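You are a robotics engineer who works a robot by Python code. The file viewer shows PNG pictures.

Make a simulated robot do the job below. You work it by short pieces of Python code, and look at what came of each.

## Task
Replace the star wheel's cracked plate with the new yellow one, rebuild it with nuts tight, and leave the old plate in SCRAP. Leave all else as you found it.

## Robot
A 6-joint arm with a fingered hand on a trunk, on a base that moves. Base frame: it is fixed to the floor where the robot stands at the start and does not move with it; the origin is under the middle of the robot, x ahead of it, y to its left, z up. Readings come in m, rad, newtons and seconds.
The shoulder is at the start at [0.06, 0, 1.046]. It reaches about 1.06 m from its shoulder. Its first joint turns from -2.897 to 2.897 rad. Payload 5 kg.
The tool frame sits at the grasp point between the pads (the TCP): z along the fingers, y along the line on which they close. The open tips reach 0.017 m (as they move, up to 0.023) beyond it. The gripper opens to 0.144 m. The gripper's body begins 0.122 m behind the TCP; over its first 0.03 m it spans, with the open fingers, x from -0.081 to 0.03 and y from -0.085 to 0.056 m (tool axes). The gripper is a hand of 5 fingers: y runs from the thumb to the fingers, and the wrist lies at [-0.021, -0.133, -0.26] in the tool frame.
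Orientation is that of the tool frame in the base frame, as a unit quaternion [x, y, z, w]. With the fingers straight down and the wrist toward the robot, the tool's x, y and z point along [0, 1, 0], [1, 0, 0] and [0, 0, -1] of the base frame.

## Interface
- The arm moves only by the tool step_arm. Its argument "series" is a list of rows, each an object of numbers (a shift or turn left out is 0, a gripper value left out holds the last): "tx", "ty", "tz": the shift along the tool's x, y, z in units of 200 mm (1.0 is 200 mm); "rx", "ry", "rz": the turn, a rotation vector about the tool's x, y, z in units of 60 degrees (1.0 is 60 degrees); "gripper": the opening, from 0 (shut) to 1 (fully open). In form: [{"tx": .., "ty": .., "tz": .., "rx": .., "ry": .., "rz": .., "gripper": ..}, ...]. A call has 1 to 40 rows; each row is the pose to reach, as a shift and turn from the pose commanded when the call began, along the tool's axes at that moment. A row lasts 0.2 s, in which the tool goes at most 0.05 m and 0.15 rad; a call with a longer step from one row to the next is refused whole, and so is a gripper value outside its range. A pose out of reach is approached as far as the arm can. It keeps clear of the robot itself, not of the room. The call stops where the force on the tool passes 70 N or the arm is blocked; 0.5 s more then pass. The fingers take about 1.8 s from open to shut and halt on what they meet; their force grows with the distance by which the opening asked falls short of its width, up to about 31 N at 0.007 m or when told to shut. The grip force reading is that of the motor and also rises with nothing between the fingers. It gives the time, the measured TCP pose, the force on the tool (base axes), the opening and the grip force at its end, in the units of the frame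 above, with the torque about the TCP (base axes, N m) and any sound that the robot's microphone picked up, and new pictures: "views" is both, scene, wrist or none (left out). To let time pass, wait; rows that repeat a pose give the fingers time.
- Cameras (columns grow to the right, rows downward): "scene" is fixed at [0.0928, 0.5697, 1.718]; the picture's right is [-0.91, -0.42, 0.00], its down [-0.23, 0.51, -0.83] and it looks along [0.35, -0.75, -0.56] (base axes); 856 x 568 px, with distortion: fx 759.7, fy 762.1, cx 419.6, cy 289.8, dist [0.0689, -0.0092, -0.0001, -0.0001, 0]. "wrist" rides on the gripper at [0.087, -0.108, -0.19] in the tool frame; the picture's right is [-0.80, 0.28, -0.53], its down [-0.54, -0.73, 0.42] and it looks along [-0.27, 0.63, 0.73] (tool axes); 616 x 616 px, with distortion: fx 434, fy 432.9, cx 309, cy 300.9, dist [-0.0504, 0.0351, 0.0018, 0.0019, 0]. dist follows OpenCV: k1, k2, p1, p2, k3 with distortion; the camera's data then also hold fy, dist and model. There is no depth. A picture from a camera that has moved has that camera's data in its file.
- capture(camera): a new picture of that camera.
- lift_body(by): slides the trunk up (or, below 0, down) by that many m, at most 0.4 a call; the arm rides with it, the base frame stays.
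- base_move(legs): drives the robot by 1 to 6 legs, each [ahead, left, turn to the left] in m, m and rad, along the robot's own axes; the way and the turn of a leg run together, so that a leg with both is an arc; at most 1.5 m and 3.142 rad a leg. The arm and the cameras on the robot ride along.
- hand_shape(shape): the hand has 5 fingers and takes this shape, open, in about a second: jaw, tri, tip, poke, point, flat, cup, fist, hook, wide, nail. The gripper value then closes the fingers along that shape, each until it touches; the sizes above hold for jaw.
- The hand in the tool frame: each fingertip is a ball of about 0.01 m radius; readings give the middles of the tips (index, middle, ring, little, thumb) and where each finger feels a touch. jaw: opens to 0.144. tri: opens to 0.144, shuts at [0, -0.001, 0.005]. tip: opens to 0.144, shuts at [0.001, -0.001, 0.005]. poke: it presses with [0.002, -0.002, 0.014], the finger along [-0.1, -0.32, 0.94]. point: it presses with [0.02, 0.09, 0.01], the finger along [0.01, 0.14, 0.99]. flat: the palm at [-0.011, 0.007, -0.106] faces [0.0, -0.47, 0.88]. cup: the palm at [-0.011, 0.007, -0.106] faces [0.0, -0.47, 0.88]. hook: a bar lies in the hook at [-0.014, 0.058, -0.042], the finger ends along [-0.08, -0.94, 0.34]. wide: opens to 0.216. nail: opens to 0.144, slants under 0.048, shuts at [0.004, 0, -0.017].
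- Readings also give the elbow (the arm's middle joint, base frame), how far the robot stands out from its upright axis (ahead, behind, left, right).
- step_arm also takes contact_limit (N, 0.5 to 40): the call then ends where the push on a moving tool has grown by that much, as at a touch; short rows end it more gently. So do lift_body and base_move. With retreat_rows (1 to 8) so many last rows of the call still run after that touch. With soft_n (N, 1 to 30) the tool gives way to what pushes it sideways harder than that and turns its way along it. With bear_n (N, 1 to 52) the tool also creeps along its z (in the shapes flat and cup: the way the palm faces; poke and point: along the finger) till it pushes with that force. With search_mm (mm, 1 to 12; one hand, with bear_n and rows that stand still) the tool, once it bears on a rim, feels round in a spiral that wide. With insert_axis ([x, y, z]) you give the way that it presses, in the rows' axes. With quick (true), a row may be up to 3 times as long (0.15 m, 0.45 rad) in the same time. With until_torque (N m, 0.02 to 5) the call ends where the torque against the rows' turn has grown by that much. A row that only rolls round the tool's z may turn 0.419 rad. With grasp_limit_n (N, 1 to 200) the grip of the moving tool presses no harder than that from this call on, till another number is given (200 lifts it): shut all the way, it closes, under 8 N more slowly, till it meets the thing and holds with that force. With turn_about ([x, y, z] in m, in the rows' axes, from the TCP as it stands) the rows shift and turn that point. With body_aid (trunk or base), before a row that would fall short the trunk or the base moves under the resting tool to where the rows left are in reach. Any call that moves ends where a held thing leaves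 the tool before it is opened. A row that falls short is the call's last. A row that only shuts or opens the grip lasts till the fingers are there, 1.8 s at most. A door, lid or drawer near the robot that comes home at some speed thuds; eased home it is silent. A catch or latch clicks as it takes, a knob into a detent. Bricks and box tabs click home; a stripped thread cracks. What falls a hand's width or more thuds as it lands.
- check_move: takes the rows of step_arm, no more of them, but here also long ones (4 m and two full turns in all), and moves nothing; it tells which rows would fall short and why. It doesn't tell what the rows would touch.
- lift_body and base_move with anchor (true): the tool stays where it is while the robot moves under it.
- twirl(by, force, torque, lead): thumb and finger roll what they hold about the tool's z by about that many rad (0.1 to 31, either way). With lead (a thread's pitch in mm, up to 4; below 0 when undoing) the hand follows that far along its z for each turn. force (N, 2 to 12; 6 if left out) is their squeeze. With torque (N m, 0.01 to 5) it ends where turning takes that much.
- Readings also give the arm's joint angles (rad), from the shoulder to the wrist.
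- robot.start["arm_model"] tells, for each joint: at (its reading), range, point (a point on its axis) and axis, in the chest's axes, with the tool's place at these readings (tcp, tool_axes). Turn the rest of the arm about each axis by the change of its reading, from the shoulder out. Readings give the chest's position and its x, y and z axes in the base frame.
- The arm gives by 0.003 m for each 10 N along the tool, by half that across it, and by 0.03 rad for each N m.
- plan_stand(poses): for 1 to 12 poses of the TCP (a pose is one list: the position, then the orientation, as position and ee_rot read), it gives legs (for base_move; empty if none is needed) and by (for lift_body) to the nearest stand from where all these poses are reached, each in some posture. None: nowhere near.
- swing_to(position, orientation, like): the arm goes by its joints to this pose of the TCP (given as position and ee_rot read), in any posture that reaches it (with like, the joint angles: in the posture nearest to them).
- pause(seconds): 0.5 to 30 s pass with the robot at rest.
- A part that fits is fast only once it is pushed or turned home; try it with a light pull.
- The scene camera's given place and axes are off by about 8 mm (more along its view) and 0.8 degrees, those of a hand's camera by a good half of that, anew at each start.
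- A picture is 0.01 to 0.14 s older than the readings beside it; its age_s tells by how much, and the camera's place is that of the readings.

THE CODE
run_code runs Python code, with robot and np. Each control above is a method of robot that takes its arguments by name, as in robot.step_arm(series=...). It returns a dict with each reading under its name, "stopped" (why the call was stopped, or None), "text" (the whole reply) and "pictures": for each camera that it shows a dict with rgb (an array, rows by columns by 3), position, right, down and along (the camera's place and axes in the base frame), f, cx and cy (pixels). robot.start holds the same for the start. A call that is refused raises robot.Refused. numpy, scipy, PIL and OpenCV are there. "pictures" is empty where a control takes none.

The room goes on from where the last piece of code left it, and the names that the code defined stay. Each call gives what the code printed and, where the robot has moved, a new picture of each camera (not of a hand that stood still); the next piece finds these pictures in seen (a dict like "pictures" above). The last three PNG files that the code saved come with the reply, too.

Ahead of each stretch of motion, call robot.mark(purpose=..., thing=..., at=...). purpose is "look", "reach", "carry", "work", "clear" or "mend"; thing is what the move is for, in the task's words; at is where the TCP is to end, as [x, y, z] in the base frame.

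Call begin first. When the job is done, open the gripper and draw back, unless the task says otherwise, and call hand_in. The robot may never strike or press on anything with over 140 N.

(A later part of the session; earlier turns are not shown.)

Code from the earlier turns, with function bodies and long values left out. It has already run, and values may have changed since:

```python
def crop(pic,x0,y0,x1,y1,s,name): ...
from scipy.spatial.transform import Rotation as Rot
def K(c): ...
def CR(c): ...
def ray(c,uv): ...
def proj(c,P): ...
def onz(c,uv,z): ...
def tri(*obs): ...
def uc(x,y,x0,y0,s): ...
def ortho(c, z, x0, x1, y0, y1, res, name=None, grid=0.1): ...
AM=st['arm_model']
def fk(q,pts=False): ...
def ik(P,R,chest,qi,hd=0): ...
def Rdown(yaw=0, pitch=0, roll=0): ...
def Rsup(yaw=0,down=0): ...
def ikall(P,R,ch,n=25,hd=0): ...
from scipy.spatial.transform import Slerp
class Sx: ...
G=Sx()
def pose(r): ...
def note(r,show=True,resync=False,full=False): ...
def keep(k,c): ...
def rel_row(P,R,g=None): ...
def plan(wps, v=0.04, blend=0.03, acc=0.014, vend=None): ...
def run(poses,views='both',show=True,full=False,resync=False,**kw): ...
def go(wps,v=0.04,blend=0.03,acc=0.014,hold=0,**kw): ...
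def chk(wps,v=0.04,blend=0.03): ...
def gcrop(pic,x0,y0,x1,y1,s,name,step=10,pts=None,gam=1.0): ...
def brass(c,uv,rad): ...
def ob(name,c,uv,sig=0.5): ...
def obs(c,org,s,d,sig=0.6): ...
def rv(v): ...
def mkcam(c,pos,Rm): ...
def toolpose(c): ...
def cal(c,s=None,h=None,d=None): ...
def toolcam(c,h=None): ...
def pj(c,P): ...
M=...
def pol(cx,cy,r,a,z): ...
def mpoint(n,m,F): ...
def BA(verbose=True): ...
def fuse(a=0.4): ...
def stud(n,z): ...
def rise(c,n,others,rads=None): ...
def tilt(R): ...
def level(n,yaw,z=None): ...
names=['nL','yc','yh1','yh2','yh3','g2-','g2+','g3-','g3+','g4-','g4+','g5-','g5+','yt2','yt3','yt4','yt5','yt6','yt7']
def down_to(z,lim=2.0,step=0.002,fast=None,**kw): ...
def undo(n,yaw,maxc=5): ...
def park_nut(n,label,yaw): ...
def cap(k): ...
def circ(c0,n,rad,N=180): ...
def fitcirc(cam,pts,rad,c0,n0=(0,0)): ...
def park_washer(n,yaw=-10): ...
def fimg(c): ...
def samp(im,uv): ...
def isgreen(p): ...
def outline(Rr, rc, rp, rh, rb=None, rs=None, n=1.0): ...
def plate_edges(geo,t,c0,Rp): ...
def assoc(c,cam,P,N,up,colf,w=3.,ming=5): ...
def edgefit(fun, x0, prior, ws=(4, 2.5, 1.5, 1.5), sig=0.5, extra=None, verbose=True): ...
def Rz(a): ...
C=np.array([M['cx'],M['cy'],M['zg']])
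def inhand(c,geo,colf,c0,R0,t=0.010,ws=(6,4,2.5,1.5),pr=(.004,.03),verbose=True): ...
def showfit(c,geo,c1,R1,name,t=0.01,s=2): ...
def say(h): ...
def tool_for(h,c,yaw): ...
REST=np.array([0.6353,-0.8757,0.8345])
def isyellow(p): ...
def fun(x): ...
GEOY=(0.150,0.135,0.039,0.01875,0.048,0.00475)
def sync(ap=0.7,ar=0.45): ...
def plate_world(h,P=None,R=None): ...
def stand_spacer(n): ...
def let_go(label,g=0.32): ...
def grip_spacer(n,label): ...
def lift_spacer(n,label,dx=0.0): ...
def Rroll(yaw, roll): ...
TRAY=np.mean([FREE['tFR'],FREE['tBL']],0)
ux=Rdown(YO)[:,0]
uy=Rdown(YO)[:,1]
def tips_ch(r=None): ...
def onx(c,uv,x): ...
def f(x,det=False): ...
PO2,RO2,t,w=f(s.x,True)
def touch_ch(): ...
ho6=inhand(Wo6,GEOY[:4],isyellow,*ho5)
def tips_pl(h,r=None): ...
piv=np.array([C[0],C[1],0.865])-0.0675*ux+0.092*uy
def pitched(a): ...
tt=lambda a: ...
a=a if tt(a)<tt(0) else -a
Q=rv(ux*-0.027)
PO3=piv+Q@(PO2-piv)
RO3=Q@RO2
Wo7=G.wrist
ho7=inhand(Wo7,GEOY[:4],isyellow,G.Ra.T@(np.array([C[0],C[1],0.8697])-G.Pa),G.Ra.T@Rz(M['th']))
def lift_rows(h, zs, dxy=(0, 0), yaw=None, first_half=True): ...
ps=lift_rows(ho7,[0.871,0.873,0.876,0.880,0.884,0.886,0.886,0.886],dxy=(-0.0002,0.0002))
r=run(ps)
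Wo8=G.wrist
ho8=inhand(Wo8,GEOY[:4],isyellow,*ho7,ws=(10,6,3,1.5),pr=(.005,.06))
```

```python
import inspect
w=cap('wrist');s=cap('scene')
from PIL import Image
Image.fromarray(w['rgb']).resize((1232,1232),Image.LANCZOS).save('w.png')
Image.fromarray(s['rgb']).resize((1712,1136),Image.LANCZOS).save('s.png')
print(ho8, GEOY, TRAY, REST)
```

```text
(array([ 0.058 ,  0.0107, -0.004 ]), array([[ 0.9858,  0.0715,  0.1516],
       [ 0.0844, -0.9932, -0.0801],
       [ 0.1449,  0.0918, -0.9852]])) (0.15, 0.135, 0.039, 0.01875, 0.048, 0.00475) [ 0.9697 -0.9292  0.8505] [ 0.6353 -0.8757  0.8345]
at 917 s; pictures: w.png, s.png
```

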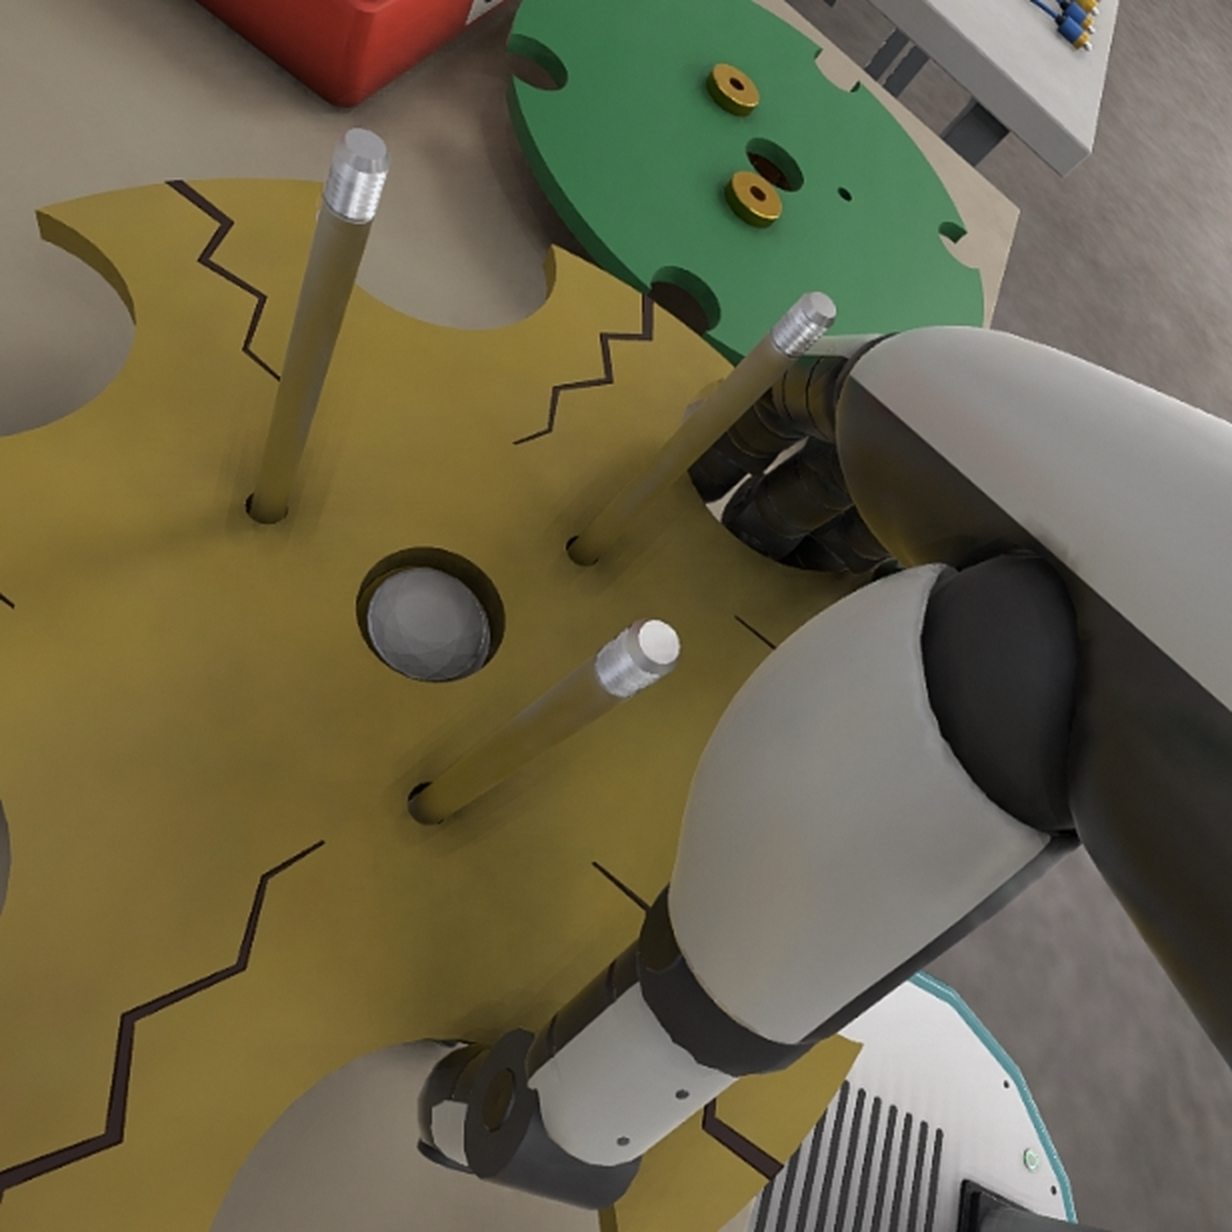

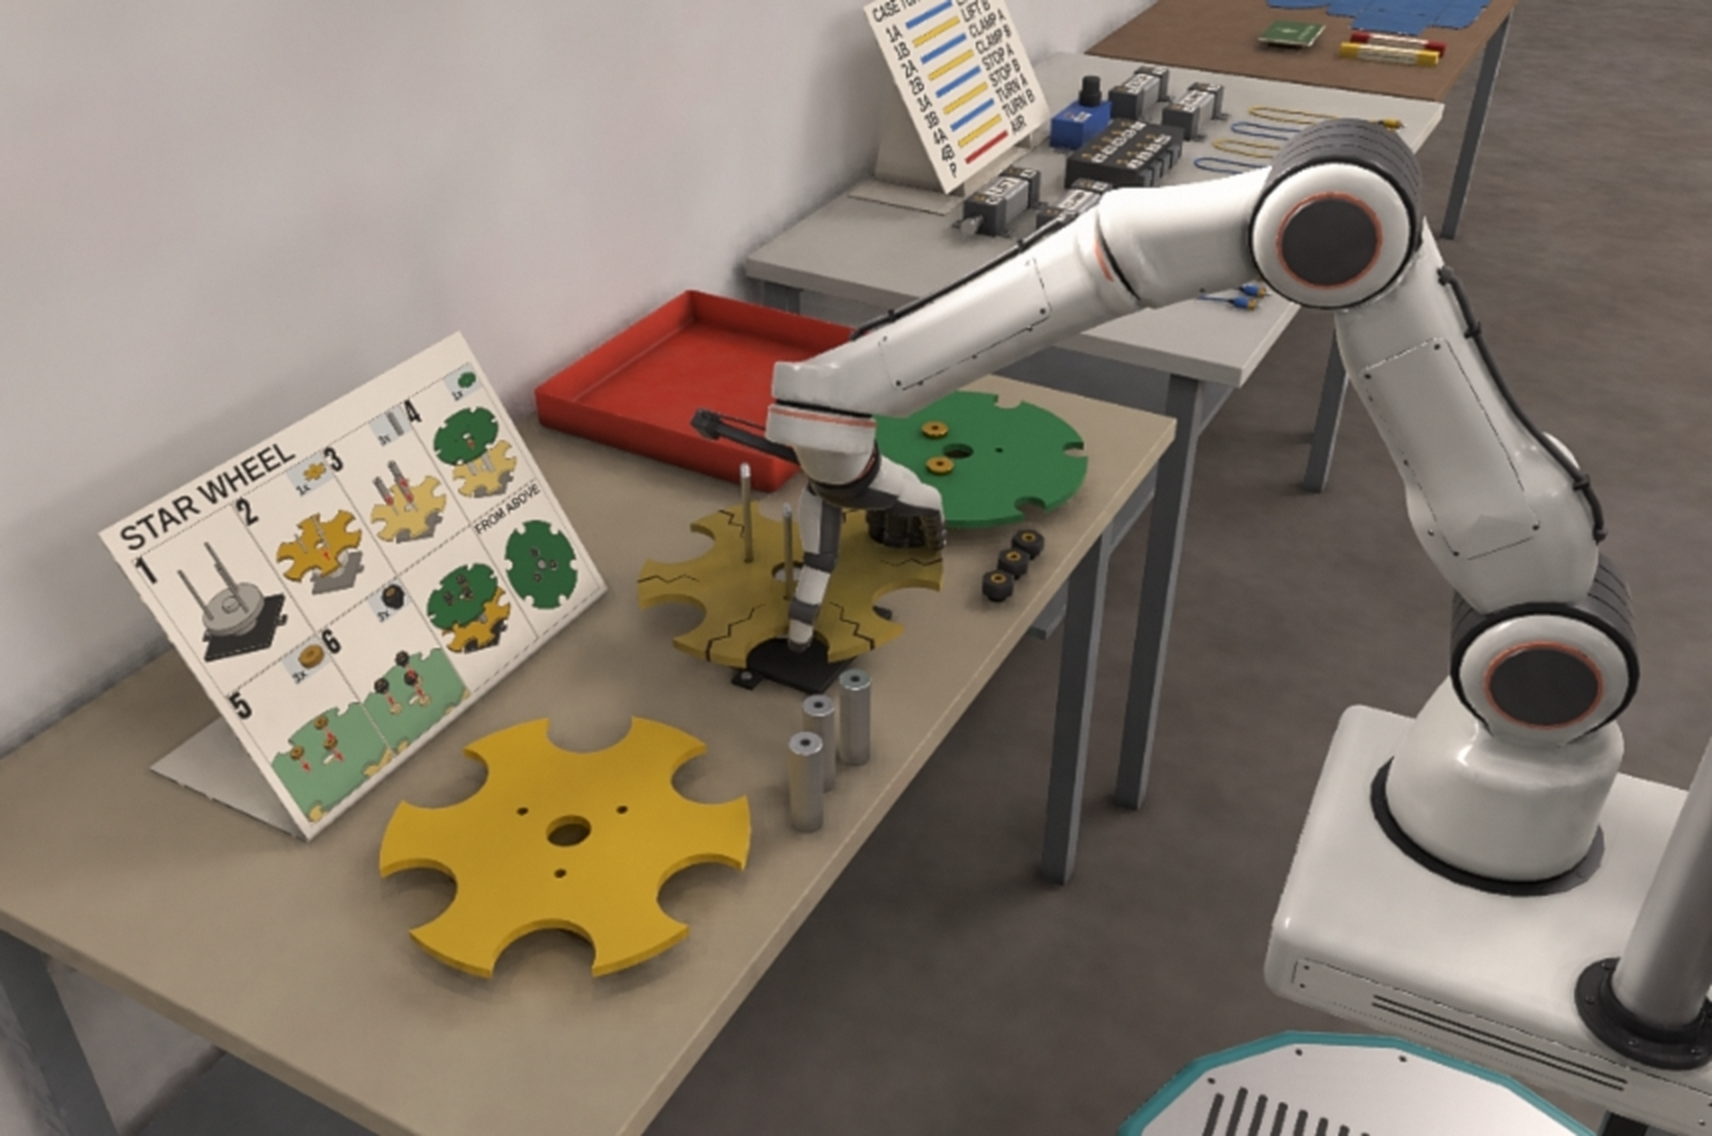

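```python
say(ho8)
ps=lift_rows(ho8,[0.883,0.889,0.897,0.905])
P0,R0=G.P.copy(),G.R.copy()
# blend the rotation over the first three rows
out=[]
c0,Rp0=plate_world(ho8,P0,R0)
sl=Slerp([0,1],Rot.from_matrix([R0,ps[-1][1]]))
for z,a in zip([0.883,0.888,0.895,0.902,0.906],[0.35,0.7,1,1,1]):
    R=sl(a).as_matrix();c=np.r_[c0[:2]+(C[:2]-c0[:2])*a,z];out.append((c-R@ho8[0],R))
print([np.round(p[0],4) for p in out])
robot.mark(purpose='carry',thing='cracked plate',at=[float(v) for v in lift_rows(ho8,[1.04])[0][0]])
r=run(out,contact_limit=8)
sync()
ho9=inhand(G.wrist,GEOY[:4],isyellow,*ho8);say(ho9);tips_pl(ho9)
```

```text
plate centre [ 0.6696 -0.5163  0.8789] normal [ 0.0773 -0.0097  0.997 ] yaw -4.24 off axis mm [0.34 1.09]
[array([ 0.6121, -0.5057,  0.8738]), array([ 0.6123, -0.5062,  0.8773]), array([ 0.6124, -0.5066,  0.8831]), array([ 0.6124, -0.5066,  0.8901]), array([ 0.6124, -0.5066,  0.8941])]
t918.7 P [ 0.6138 -0.5056  0.896 ] dP(mm) [1.4 1.  1.9] dR(mrad) [-1.3 -2.3  2.1] F [-0.6, 1.4, -4.0] T [0.08, 0.28, -0.01] op 0.1767 gf 30.9 stop None
    {'touch': [[0.012, 0.1006, -0.0139], [-0.0138, 0.0863, -0.0115], [-0.0451, 0.0961, -0.0247], [-0.0622, 0.0944, -0.0288], [0.0009, -0.0743, -0.004]], "joints allow a turn about the tool's z of": [2.443, -1.222]}
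n [150] rms 0.163
in hand centre [57.95 10.49 -3.55] normal [ 0.1541 -0.077  -0.9851] yaw 85.09 sd [0.05 0.07 0.08 0.79 0.75 0.62]
plate centre [ 0.6711 -0.517   0.9072] normal [ 0.0012 -0.0016  1.    ] yaw -3.69 off axis mm [1.84 0.41]
I tip [-44.1  99.   -4.2] touch [-39.2  93.7  -3.8] r 36.6
M tip [-65.9  82.9 -21.7] touch [-65.5  81.2  -9.1] r 35.8
R tip [-88.8  95.4 -12.5] touch [-97.4  94.4  -1.6] r 37.5
L tip [-114.9   93.4    7.8] touch [-115.    94.3   -0.1] r 52.6
T tip [-63.8 -87.9  -5.4] touch [-63.5 -80.1  -1.8] r 37.0
at 919 s; pictures: scene, wrist
```

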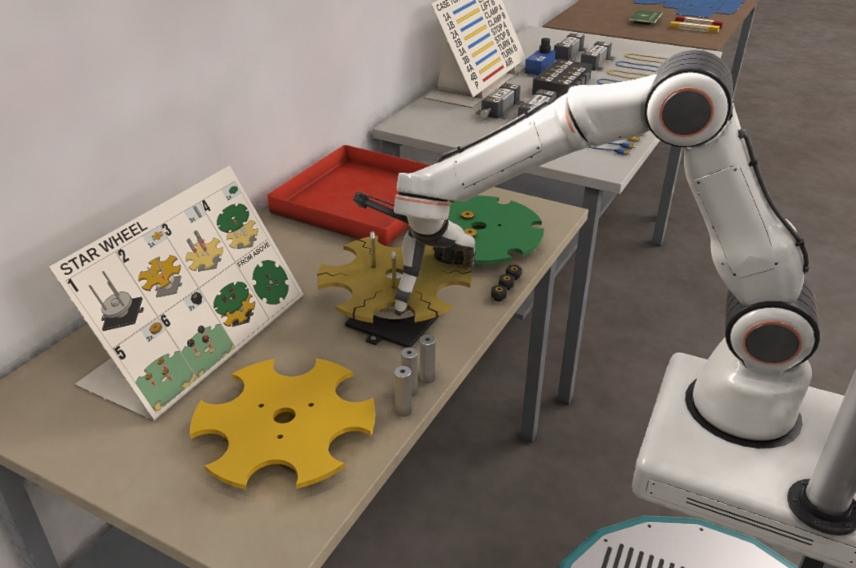

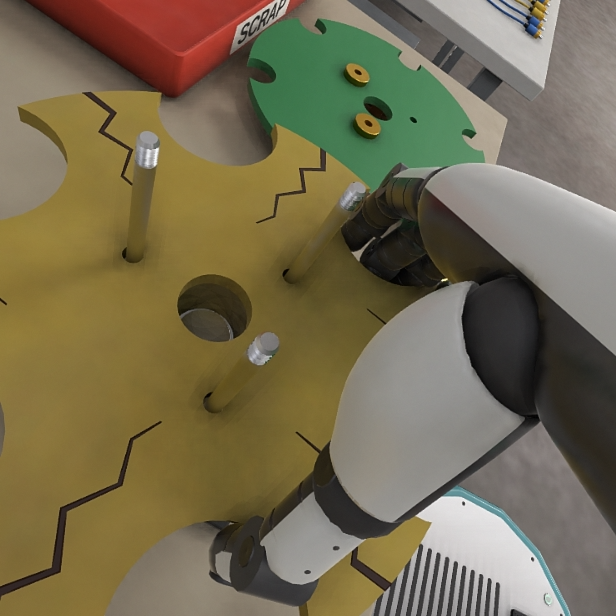

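```python
zs=list(np.arange(0.912,0.9751,0.007))
r=run(lift_rows(ho9,zs,dxy=(-0.0003,0)),contact_limit=8)
sync()
ho10=inhand(G.wrist,GEOY[:4],isyellow,*ho9);say(ho10);tips_pl(ho10)
```

```text
t921.9 P [ 0.6112 -0.5066  0.9646] dP(mm) [-0.9  0.3  1.2] dR(mrad) [-2.3  0.   3.6] F [0.1, 0.1, -4.9] T [0.07, 0.29, 0.0] op 0.1754 gf 30.4 stop None
    {'touch': [[0.0129, 0.1006, -0.0159], [-0.0139, 0.0844, -0.0097], [-0.0448, 0.096, -0.025], [-0.062, 0.093, -0.0283], [0.0013, -0.074, -0.0033]], "joints allow a turn about the tool's z of": [2.443, -1.047]}
n [160] rms 0.183
in hand centre [58.02 10.43 -3.66] normal [ 0.1475 -0.0758 -0.9862] yaw 85.03 sd [0.05 0.06 0.07 0.75 0.7  0.5 ]
plate centre [ 0.6683 -0.5174  0.9759] normal [-0.0069  0.0013  1.    ] yaw -3.82 off axis mm [-0.91 -0.04]
I tip [-44.   99.1  -3.9] touch [-38.5  94.   -1.4] r 37.0
M tip [-66.   83.1 -21.2] touch [-65.4  79.3 -10.3] r 37.6
R tip [-88.7  95.3 -14.2] touch [-97.1  94.5  -0.6] r 37.1
L tip [-115.1   92.6    6.8] touch [-114.8   93.1    0.3] r 52.9
T tip [-64.  -87.7  -5.3] touch [-63.1 -79.7  -2.3] r 37.4
at 922 s; pictures: scene, wrist
```

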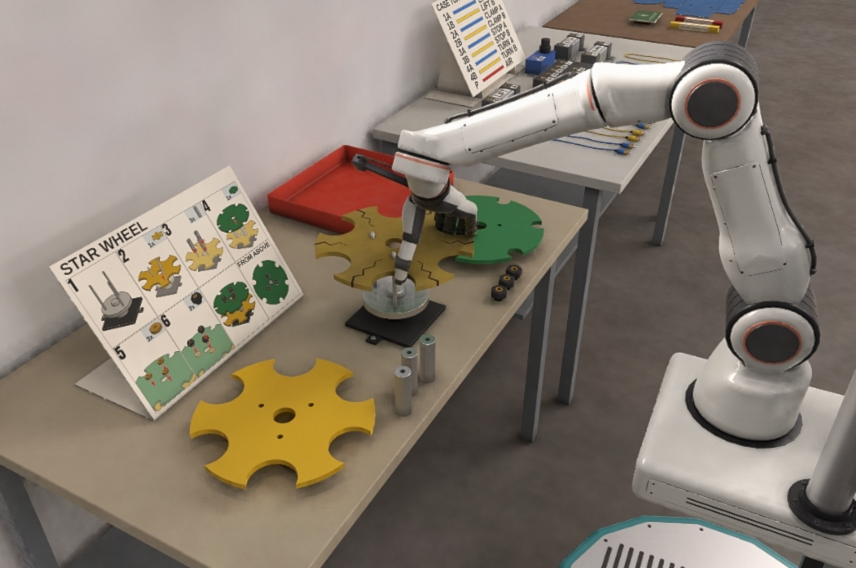

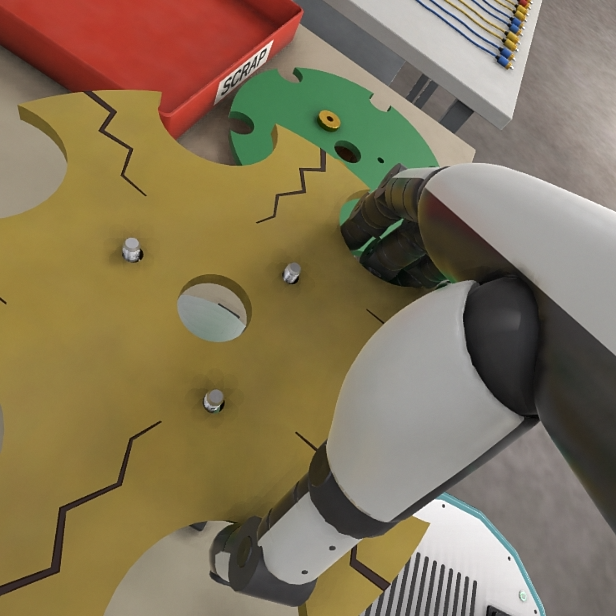

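```python
print(robot.start['arm_model'])
q0=G.r['joint angles']
for base in [(0.05,-0.72),(0.06,-0.76),(0.07,-0.80),(0.07,-0.85)]:
  for dy in [0,10,16,26,36]:
    out=[]
    for z in (0.95,0.83):
        P,R=tool_for(ho10,[TRAY[0],TRAY[1],z],M['th']+np.radians(dy))
        try:
            out.append(ik(P,R,np.array([base[0],base[1],1.046]),q0))
        except Exception as e: out.append(str(e))
    print(base,dy,out)
```

```text
{'at': [1.73608, 0.14434, 0.0, 1.75371, 0.13352, 1.68721, -2.41082], 'range': [[-2.86234, 2.86234], [-1.46608, 2.05949], [0.0, 0.0], [0.03491, 2.56563], [-2.86234, 2.86234], [-2.86234, 2.86234], [-3.00197, 3.00197]], 'point': [[0.0604, 0.0008, -0.1714], [0.0605, 0.0009, 0.0002], [0.058, -0.0141, 0.1052], [0.0459, -0.0872, 0.3447], [0.0234, -0.2223, 0.3397], [-0.0201, -0.4829, 0.2502], [0.022, -0.483, 0.1943]], 'axis': [[-0.0005, -0.0009, -1.0], [0.9864, -0.1645, -0.0003], [0.0, 0.0, 0.0], [0.9864, -0.1645, -0.0003], [-0.1559, -0.9343, -0.3206], [0.7625, -0.6449, -0.0514], [0.6014, -0.0008, -0.799]], 'slides': [False, False, False, False, False, False, False], 'tcp': [0.1131, -0.4618, -0.01], 'tool_axes': [[0.0001, 1.0, -0.0009], [1.0, -0.0001, -0.0005], [-0.0005, -0.0009, -1.0]]}
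(0.05, -0.72) 0 [(array([-1.7376,  1.279 ,  0.    ,  0.4244,  1.9158, -1.9977,  2.9541]), np.float64(3.640492283814608e-09)), (array([-1.7378,  1.319 ,  0.    ,  0.6438,  1.7636, -1.7204,  2.9962]), np.float64(6.571372926395597e-10))]
(0.05, -0.72) 10 [(array([-1.7039,  1.152 ,  0.    ,  0.6522,  1.8454, -1.7494,  2.7264]), np.float64(1.9251314347250744e-09)), (array([-1.704 ,  1.2334,  0.    ,  0.8004,  1.6982, -1.51  ,  2.7837]), np.float64(7.2706768891207235e-09))]
(0.05, -0.72) 16 [(array([-1.6813,  1.1113,  0.    ,  0.7239,  1.8347, -1.6382,  2.5831]), np.float64(1.464869605505739e-13)), (array([-1.6815,  1.2016,  0.    ,  0.8583,  1.6828, -1.4035,  2.6451]), np.float64(8.047181408752086e-11))]
(0.05, -0.72) 26 [(array([-1.6411,  1.0751,  0.    ,  0.7872,  1.8604, -1.4915,  2.3276]), np.float64(2.180902351220868e-12)), (array([-1.6412,  1.1722,  0.    ,  0.9118,  1.7028, -1.2543,  2.387 ]), np.float64(4.611422705435664e-09))]
(0.05, -0.72) 36 [(array([-1.5994,  1.0711,  0.    ,  0.7941,  1.9416, -1.3937,  2.0505]), np.float64(1.7106906096389625e-08)), (array([-1.5996,  1.169 ,  0.    ,  0.9177,  1.7915, -1.1466,  2.0872]), np.float64(3.935389264378942e-13))]
(0.06, -0.76) 0 [(array([-1.7851,  1.1692,  0.    ,  0.6189,  1.8796, -1.9319,  3.002 ]), np.float64(0.004465942360270675)), (array([-1.7745,  1.2578,  0.    ,  0.7451,  1.7709, -1.6948,  3.002 ]), np.float64(0.013024079675591396))]
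(0.06, -0.76) 10 [(array([-1.7571,  1.0725,  0.    ,  0.7916,  1.8095, -1.7195,  2.7984]), np.float64(2.3330727988697244e-13)), (array([-1.7573,  1.17  ,  0.    ,  0.9155,  1.6643, -1.4933,  2.8633]), np.float64(2.5113579436224636e-11))]
(0.06, -0.76) 16 [(array([-1.7347,  1.0355,  0.    ,  0.8556,  1.7948, -1.6105,  2.657 ]), np.float64(6.474974336112957e-10)), (array([-1.7348,  1.1392,  0.    ,  0.9713,  1.6417, -1.3866,  2.7291]), np.float64(3.864100537136909e-13))]
(0.06, -0.76) 26 [(array([-1.6941,  0.9987,  0.    ,  0.9188,  1.8102, -1.4586,  2.4039]), np.float64(9.552467399742315e-11)), (array([-1.6942,  1.108 ,  0.    ,  1.0276,  1.6461, -1.2312,  2.479 ]), np.float64(1.0832982247130926e-11))]
(0.06, -0.76) 36 [(array([-1.6515,  0.989 ,  0.    ,  0.9353,  1.8805, -1.3474,  2.1252]), np.float64(3.4208664468223965e-10)), (array([-1.6516,  1.0998,  0.    ,  1.0425,  1.7179, -1.1101,  2.1843]), np.float64(3.338519009761593e-09))]
(0.07, -0.8) 0 [(array([-1.8222,  1.0977,  0.    ,  0.7366,  1.8774, -1.8883,  3.002 ]), np.float64(0.018602233306493368)), (array([-1.8111,  1.2056,  0.    ,  0.8297,  1.784 , -1.6723,  3.002 ]), np.float64(0.026568090042689733))]
(0.07, -0.8) 10 [(array([-1.8125,  1.0151,  0.    ,  0.8905,  1.787 , -1.7122,  2.8704]), np.float64(2.4389147868754235e-09)), (array([-1.8126,  1.122 ,  0.    ,  1.0023,  1.6422, -1.4922,  2.9403]), np.float64(1.1389614436034963e-13))]
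(0.07, -0.8) 16 [(array([-1.7903,  0.9787,  0.    ,  0.9526,  1.7667, -1.603 ,  2.7314]), np.float64(2.589142903481906e-11)), (array([-1.7904,  1.0909,  0.    ,  1.0582,  1.6122, -1.3848,  2.8108]), np.float64(5.915099561523317e-15))]
(0.07, -0.8) 26 [(array([-1.7496,  0.9397,  0.    ,  1.0186,  1.7703, -1.4455,  2.4826]), np.float64(1.4560089838195998e-08)), (array([-1.7498,  1.0571,  0.    ,  1.1187,  1.6002, -1.2242,  2.5705]), np.float64(9.861273479822383e-13))]
(0.07, -0.8) 36 [(array([-1.7063,  0.9251,  0.    ,  1.0431,  1.8277, -1.3228,  2.2061]), np.float64(7.949899188655034e-13)), (array([-1.7064,  1.0444,  0.    ,  1.1414,  1.6524, -1.0917,  2.2855]), np.float64(1.927222208313957e-09))]
(0.07, -0.85) 0 [(array([-1.8718,  1.0861,  0.    ,  0.7494,  1.9029, -1.8942,  3.002 ]), np.float64(0.03496286677743185)), (array([-1.8613,  1.2024,  0.    ,  0.8266,  1.8215, -1.692 ,  3.002 ]), np.float64(0.041340048915021535))]
(0.07, -0.85) 10 [(array([-1.8838,  1.0136,  0.    ,  0.8929,  1.7937, -1.7591,  2.9512]), np.float64(3.6696119470623933e-09)), (array([-1.8803,  1.1228,  0.    ,  0.9977,  1.6621, -1.5394,  3.002 ]), np.float64(0.0027520797942332466))]
(0.07, -0.85) 16 [(array([-1.8625,  0.9731,  0.    ,  0.962 ,  1.7652, -1.6455,  2.8154]), np.float64(7.544097729862226e-11)), (array([-1.8627,  1.086 ,  0.    ,  1.0668,  1.6146, -1.4284,  2.8931]), np.float64(9.48914084123402e-15))]
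(0.07, -0.85) 26 [(array([-1.8229,  0.9271,  0.    ,  1.0395,  1.7528, -1.4791,  2.574 ]), np.float64(2.8096823635982163e-14)), (array([-1.8231,  1.0462,  0.    ,  1.1381,  1.5845, -1.2608,  2.6647]), np.float64(1.0111082391526625e-12))]
(0.07, -0.85) 36 [(array([-1.7798,  0.9052,  0.    ,  1.0761,  1.7915, -1.3438,  2.3062]), np.float64(2.2243048155783943e-11)), (array([-1.78  ,  1.0271,  0.    ,  1.1722,  1.6117, -1.1175,  2.3963]), np.float64(6.883435123861638e-13))]
at 922 s; pictures: none, as the robot has not moved
```

```python
import types
used={}
for k,v in list(globals().items()):
    if isinstance(v,types.FunctionType):
        def names(co):
            s_=set(co.co_names)
            for c_ in co.co_consts:
                if isinstance(c_,types.CodeType): s_|=names(c_)
            return s_
        for n_ in names(v.__code__):
            if n_ in globals() and not callable(globals()[n_]) and not isinstance(globals()[n_],types.ModuleType): used.setdefault(n_,[]).append(k)
print({k:v[:6] for k,v in used.items()})
```

```text
{'AP': ['fk'], 'q0': ['fk'], 'AM': ['fk'], 'AA': ['fk'], 'idx': ['ik'], 'RG': ['ik', 'ikall'], 'x': ['ik', 'BA', 'rise', 'fitcirc', 'edgefit'], 'rng': ['ikall'], 'R': ['note', 'keep', 'rel_row', 'plan', 'run', 'fuse'], 'P': ['note', 'keep', 'rel_row', 'plan', 'run', 'fuse'], 'G': ['note', 'keep', 'rel_row', 'plan', 'run', 'fuse'], 'LOG': ['note'], 'r': ['note', 'keep', 'fuse', 'cap', 'sync', 'f'], 'PICS': ['keep', 'BA'], 'robot': ['run', 'chk', 'cap', 'undo', 'park_nut', 'grip_spacer'], 'OBS': ['ob', 'BA'], 'HE_R': ['toolpose', 'cal', 'toolcam'], 'HE_t': ['toolpose', 'cal', 'toolcam'], 'CAL': ['cal', 'toolcam', 'BA'], 'S0': ['cal'], 'DP': ['cal', 'BA'], 'FREE': ['BA', 'stud', 'rise'], 'KN': ['BA'], 'M': ['BA', 'stud', 'rise', 'tips_pl',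 'lift_rows'], 'TIPOBS': ['BA'], 'NUTP': ['park_nut'], 'WASHP': ['park_washer'], 'NOFF': ['park_washer'], 'W7': ['fun'], 'W10': ['fun'], 'W15': ['fun'], 'W8': ['fun'], 'C': ['say', 'tips_ch', 'touch_ch', 'lift_rows'], 'RS': ['grip_spacer', 'stand_spacer'], 'SOFF': ['grip_spacer', 'stand_spacer'], 'SPP': ['lift_spacer', 'stand_spacer'], 'ux': ['tips_ch', 'pitched'], 'uy': ['tips_ch'], 'Bch': ['touch_ch', 'tips_pl'], 'piv': ['pitched']}
at 922 s; pictures: none, as the robot has not moved
```

```python
q0=np.array(AM['at'])
qn=np.array(G.r['joint angles'])
print(fk(qn)[0]+np.array(G.r['chest position']),G.Pa)
for base in [(0.04,-0.68),(0.05,-0.72),(0.06,-0.76),(0.07,-0.80)]:
  for dy in [0,10,16,26]:
    out=[]
    for z in (0.95,0.83):
        P_,R_=tool_for(ho10,[TRAY[0],TRAY[1],z],M['th']+np.radians(dy))
        q_,e_=ik(P_,R_,np.array([base[0],base[1],1.046]),qn);out.append((np.round(q_,2),round(e_,4)))
    print(base,dy,*out)
```

```text
[ 0.6119 -0.5035  0.9635] [ 0.6114 -0.5072  0.9641]
(0.04, -0.68) 0 (array([ 0.17,  1.26,  0.  ,  0.21, -1.06,  1.72,  0.92]), np.float64(0.0064)) (array([ 0.17,  1.28,  0.  ,  0.46, -0.99,  1.44,  1.18]), np.float64(0.0))
(0.04, -0.68) 10 (array([ 0.2 ,  1.12,  0.  ,  0.45, -0.93,  1.48,  0.89]), np.float64(0.0)) (array([ 0.2 ,  1.16,  0.  ,  0.68, -0.89,  1.2 ,  1.13]), np.float64(0.0))
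(0.04, -0.68) 16 (array([ 0.22,  1.06,  0.  ,  0.56, -0.85,  1.35,  0.84]), np.float64(0.0)) (array([ 0.22,  1.12,  0.  ,  0.74, -0.83,  1.09,  1.06]), np.float64(0.0))
(0.04, -0.68) 26 (array([ 0.26,  1.02,  0.  ,  0.64, -0.72,  1.2 ,  0.68]), np.float64(0.0)) (array([ 0.26,  1.09,  0.  ,  0.8 , -0.71,  0.95,  0.88]), np.float64(0.0))
(0.05, -0.72) 0 (array([ 0.12,  1.12,  0.  ,  0.46, -1.05,  1.64,  1.06]), np.float64(0.0)) (array([ 0.12,  1.16,  0.  ,  0.68, -0.99,  1.37,  1.31]), np.float64(0.0))
(0.05, -0.72) 10 (array([ 0.15,  0.99,  0.  ,  0.69, -0.93,  1.39,  1.02]), np.float64(0.0)) (array([ 0.15,  1.07,  0.  ,  0.84, -0.91,  1.16,  1.24]), np.float64(0.0))
(0.05, -0.72) 16 (array([ 0.17,  0.95,  0.  ,  0.76, -0.86,  1.28,  0.96]), np.float64(0.0)) (array([ 0.17,  1.04,  0.  ,  0.9 , -0.86,  1.05,  1.17]), np.float64(0.0))
(0.05, -0.72) 26 (array([ 0.21,  0.91,  0.  ,  0.82, -0.74,  1.14,  0.8 ]), np.float64(0.0)) (array([ 0.21,  1.01,  0.  ,  0.95, -0.75,  0.9 ,  1.  ]), np.float64(0.0))
(0.06, -0.76) 0 (array([ 0.06,  1.01,  0.  ,  0.66, -1.04,  1.58,  1.17]), np.float64(0.0)) (array([ 0.06,  1.08,  0.  ,  0.81, -1.  ,  1.34,  1.4 ]), np.float64(0.0))
(0.06, -0.76) 10 (array([ 0.1 ,  0.91,  0.  ,  0.83, -0.94,  1.36,  1.12]), np.float64(0.0)) (array([ 0.1 ,  1.01,  0.  ,  0.95, -0.94,  1.14,  1.33]), np.float64(0.0))
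(0.06, -0.76) 16 (array([ 0.12,  0.87,  0.  ,  0.89, -0.88,  1.26,  1.05]), np.float64(0.0)) (array([ 0.12,  0.98,  0.  ,  1.01, -0.89,  1.03,  1.26]), np.float64(0.0))
(0.06, -0.76) 26 (array([ 0.16,  0.84,  0.  ,  0.96, -0.77,  1.1 ,  0.9 ]), np.float64(0.0)) (array([ 0.16,  0.95,  0.  ,  1.07, -0.79,  0.88,  1.11]), np.float64(0.0))
(0.07, -0.8) 0 (array([ 0.01,  0.94,  0.  ,  0.78, -1.05,  1.57,  1.26]), np.float64(0.0)) (array([ 0.01,  1.03,  0.  ,  0.91, -1.01,  1.34,  1.48]), np.float64(0.0))
(0.07, -0.8) 10 (array([ 0.04,  0.85,  0.  ,  0.93, -0.96,  1.36,  1.19]), np.float64(0.0)) (array([ 0.04,  0.96,  0.  ,  1.04, -0.96,  1.14,  1.41]), np.float64(0.0))
(0.07, -0.8) 16 (array([ 0.06,  0.82,  0.  ,  0.99, -0.9 ,  1.25,  1.13]), np.float64(0.0)) (array([ 0.06,  0.93,  0.  ,  1.1 , -0.92,  1.03,  1.35]), np.float64(0.0))
(0.07, -0.8) 26 (array([ 0.11,  0.78,  0.  ,  1.06, -0.8 ,  1.09,  0.98]), np.float64(0.0)) (array([ 0.11,  0.89,  0.  ,  1.16, -0.84,  0.87,  1.2 ]), np.float64(0.0))
at 922 s; pictures: none, as the robot has not moved
```

```python
r=run(lift_rows(ho10,[0.981,0.988,0.995,1.003,1.013,1.023,1.030]),contact_limit=8)
sync()
ho11=inhand(G.wrist,GEOY[:4],isyellow,*ho10);say(ho11);tips_pl(ho11)
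```

```text
t924.4 P [ 0.613  -0.5055  1.018 ] dP(mm) [ 0.8  1.6 -0.6] dR(mrad) [-1.  -6.6  2. ] F [0.6, 0.1, -4.7] T [0.09, 0.26, -0.02] op 0.1753 gf 30.6 stop None
    {'touch': [[0.0131, 0.1013, -0.0157], [-0.014, 0.085, -0.0106], [-0.0448, 0.0957, -0.0244], [-0.0624, 0.0921, -0.0285], [0.0007, -0.074, -0.0034]], "joints allow a turn about the tool's z of": [2.443, -1.047]}
n [160] rms 0.204
in hand centre [58.25 10.4  -4.1 ] normal [ 0.1394 -0.0764 -0.9873] yaw 85.03 sd [0.05 0.06 0.08 0.76 0.69 0.52]
plate centre [ 0.6701 -0.5171  1.0305] normal [-0.0156  0.0015  0.9999] yaw -3.9 off axis mm [0.81 0.31]
I tip [-44.1  99.1  -4. ] touch [-38.3  94.7  -1.8] r 36.7
M tip [-66.2  83.1 -21.1] touch [-65.8  80.1  -9.3] r 36.9
R tip [-89.3  96.4 -14.8] touch [-97.1  94.2  -0.8] r 37.3
L tip [-115.1   92.7    7.3] touch [-115.4   92.3    1. ] r 53.8
T tip [-64.3 -87.7  -5.2] touch [-64.  -79.6  -2.3] r 37.5
at 924 s; pictures: scene, wrist
```

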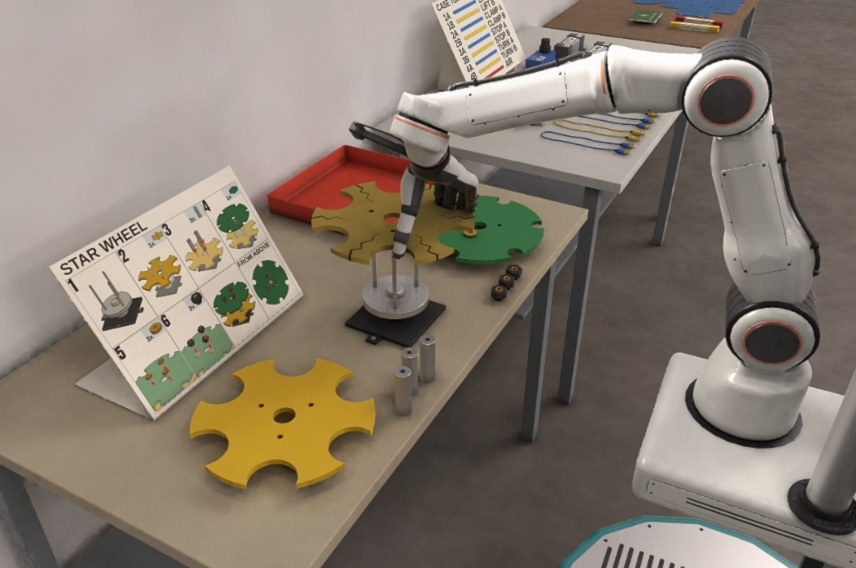

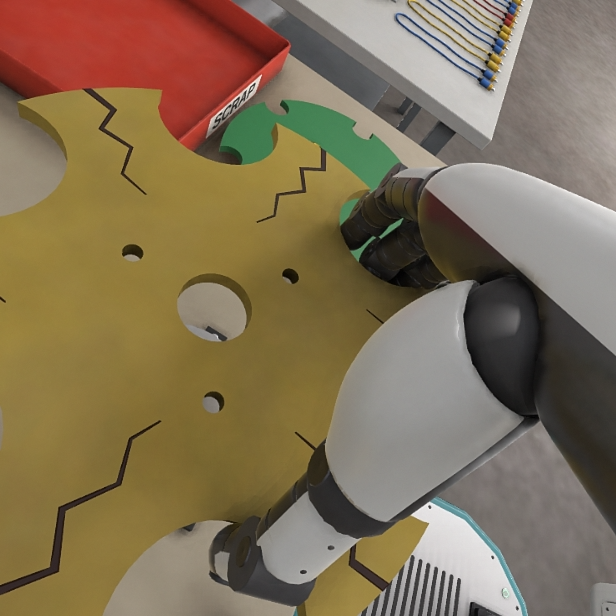

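```python
Pt,Rt=tool_for(ho11,[TRAY[0],TRAY[1],0.835],M['th']+np.radians(10))
robot.mark(purpose='carry',thing='cracked plate to SCRAP',at=[float(v) for v in Pt])
r=robot.base_move(legs=[[0.09,-0.285,0.0]])
note(r,resync=True);print(r['robot x, y, heading'],r['chest position'])
w=cap('wrist');sync(1,1)
ho12=inhand(G.wrist,GEOY[:4],isyellow,*ho11);say(ho12);tips_pl(ho12)
```

```text
t926.6 P [ 0.7008 -0.793   1.0186] dP(mm) [0. 0. 0.] dR(mrad) [0. 0. 0.] F [0.7, 0.3, -5.5] T [0.02, 0.27, -0.03] op 0.1753 gf 30.7 stop None
    {'touch': [[0.0124, 0.1005, -0.0161], [-0.0138, 0.0861, -0.01], [-0.0452, 0.096, -0.0232], [-0.0622, 0.0925, -0.0277], [0.0009, -0.0739, -0.0029]]}
[0.0479, -0.738, -0.002] [0.0501, -0.7401, 1.0465]
n [159] rms 0.185
in hand centre [57.99 10.35 -4.01] normal [ 0.1409 -0.076  -0.9871] yaw 85.06 sd [0.05 0.06 0.07 0.72 0.69 0.5 ]
plate centre [ 0.7583 -0.8035  1.0305] normal [-0.0128  0.0003  0.9999] yaw -3.82 off axis mm [  89.   -286.14]
I tip [-43.4  99.9  -3.1] touch [-38.9  94.   -1.3] r 36.6
M tip [-65.2  82.3 -22. ] touch [-65.2  81.1 -10. ] r 35.9
R tip [-89.1  96.4 -14.8] touch [-97.1  94.4  -2.1] r 37.2
L tip [-114.9   92.6    7.3] touch [-114.8   92.6    0.2] r 53.2
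T tip [-64.  -87.7  -5.2] touch [-63.4 -79.6  -2.7] r 37.6
at 927 s; pictures: scene, wrist
```

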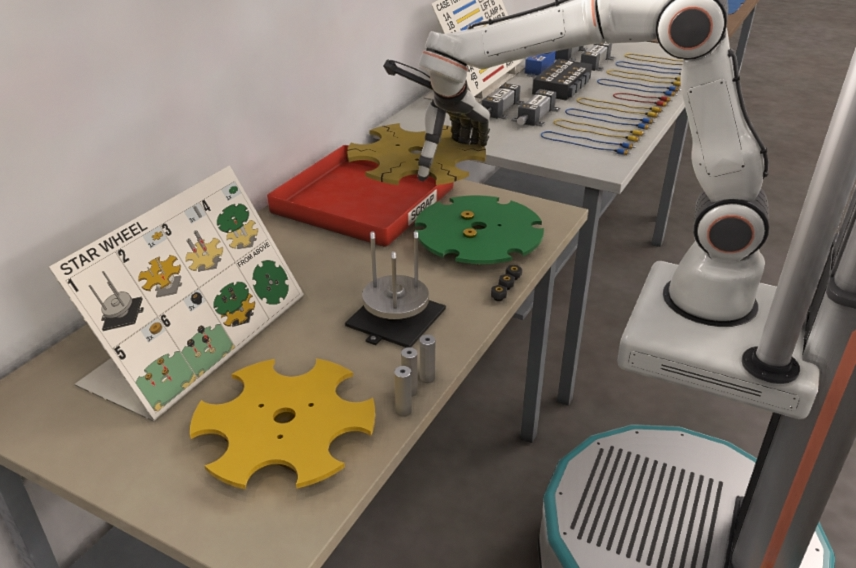

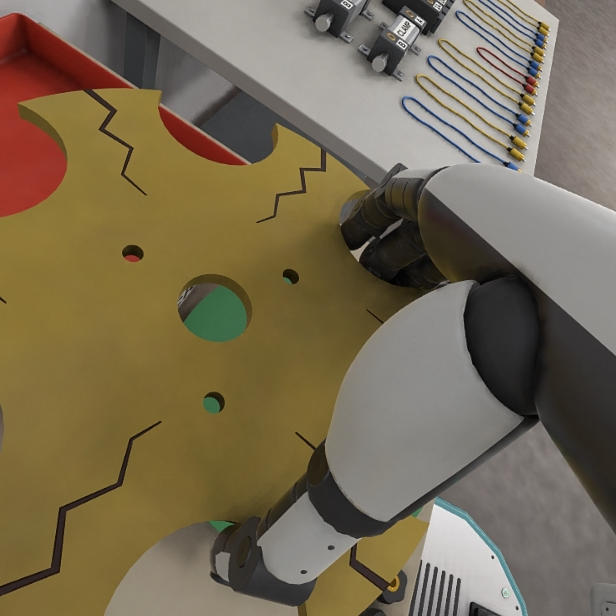

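```python
yw=M['th']+np.radians(10)
A1=tool_for(ho12,[TRAY[0]-0.02,TRAY[1]+0.012,0.93],yw);A2=tool_for(ho12,[TRAY[0],TRAY[1],0.885],yw)
chk([A1,A2],v=0.03)
r=go([A1,A2],v=0.03,acc=0.008,blend=0.03)
sync()
ho13=inhand(G.wrist,GEOY[:4],isyellow,*ho12);say(ho13)
cn=np.array([[0.790,-1.085,0.85],[1.126,-1.109,0.85],[1.150,-0.774,0.85],[0.814,-0.750,0.85]])
pts=np.concatenate([np.linspace(cn[i],cn[(i+1)%4],15) for i in range(4)])
cm=cal(G.wrist);pp=pts[(pts-cm['position'])@cm['along']>0.05]
gcrop(G.wrist,0,0,616,616,2,'w.png',pts=pj(cm,pp))
gcrop(G.scene,250,100,480,260,5,'s.png',pts=pj(cal(G.scene),pts))
```

```text
every row is in reach
fingertips at the last pose, as now bent (base frame): [[0.936, -1.033, 0.881], [0.913, -1.017, 0.862], [0.891, -1.033, 0.87], [0.865, -1.033, 0.892], [0.896, -0.848, 0.88]]
t930.4 P [ 0.9114 -0.928   0.8728] dP(mm) [-0.4  1.  -0.9] dR(mrad) [ 1.3 -2.2 -1. ] F [0.5, 0.4, -4.0] T [0.04, 0.27, 0.0] op 0.1739 gf 31.2 stop None
    {'touch': [[0.0127, 0.1021, -0.0166], [-0.0137, 0.0848, -0.0102], [-0.0449, 0.0955, -0.0231], [-0.062, 0.092, -0.0283], [0.0019, -0.0743, -0.0032]], "joints allow a turn about the tool's z of": [0.175, -0.873]}
n [160] rms 0.184
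in hand centre [58.1  10.55 -3.43] normal [ 0.1471 -0.0731 -0.9864] yaw 84.9 sd [0.05 0.06 0.07 0.73 0.74 0.5 ]
plate centre [ 0.9702 -0.9294  0.8837] normal [ 0.0046 -0.0034  1.    ] yaw 5.92 off axis mm [ 300.9  -412.02]
at 930 s; pictures: scene, wrist, w.png, s.png
```

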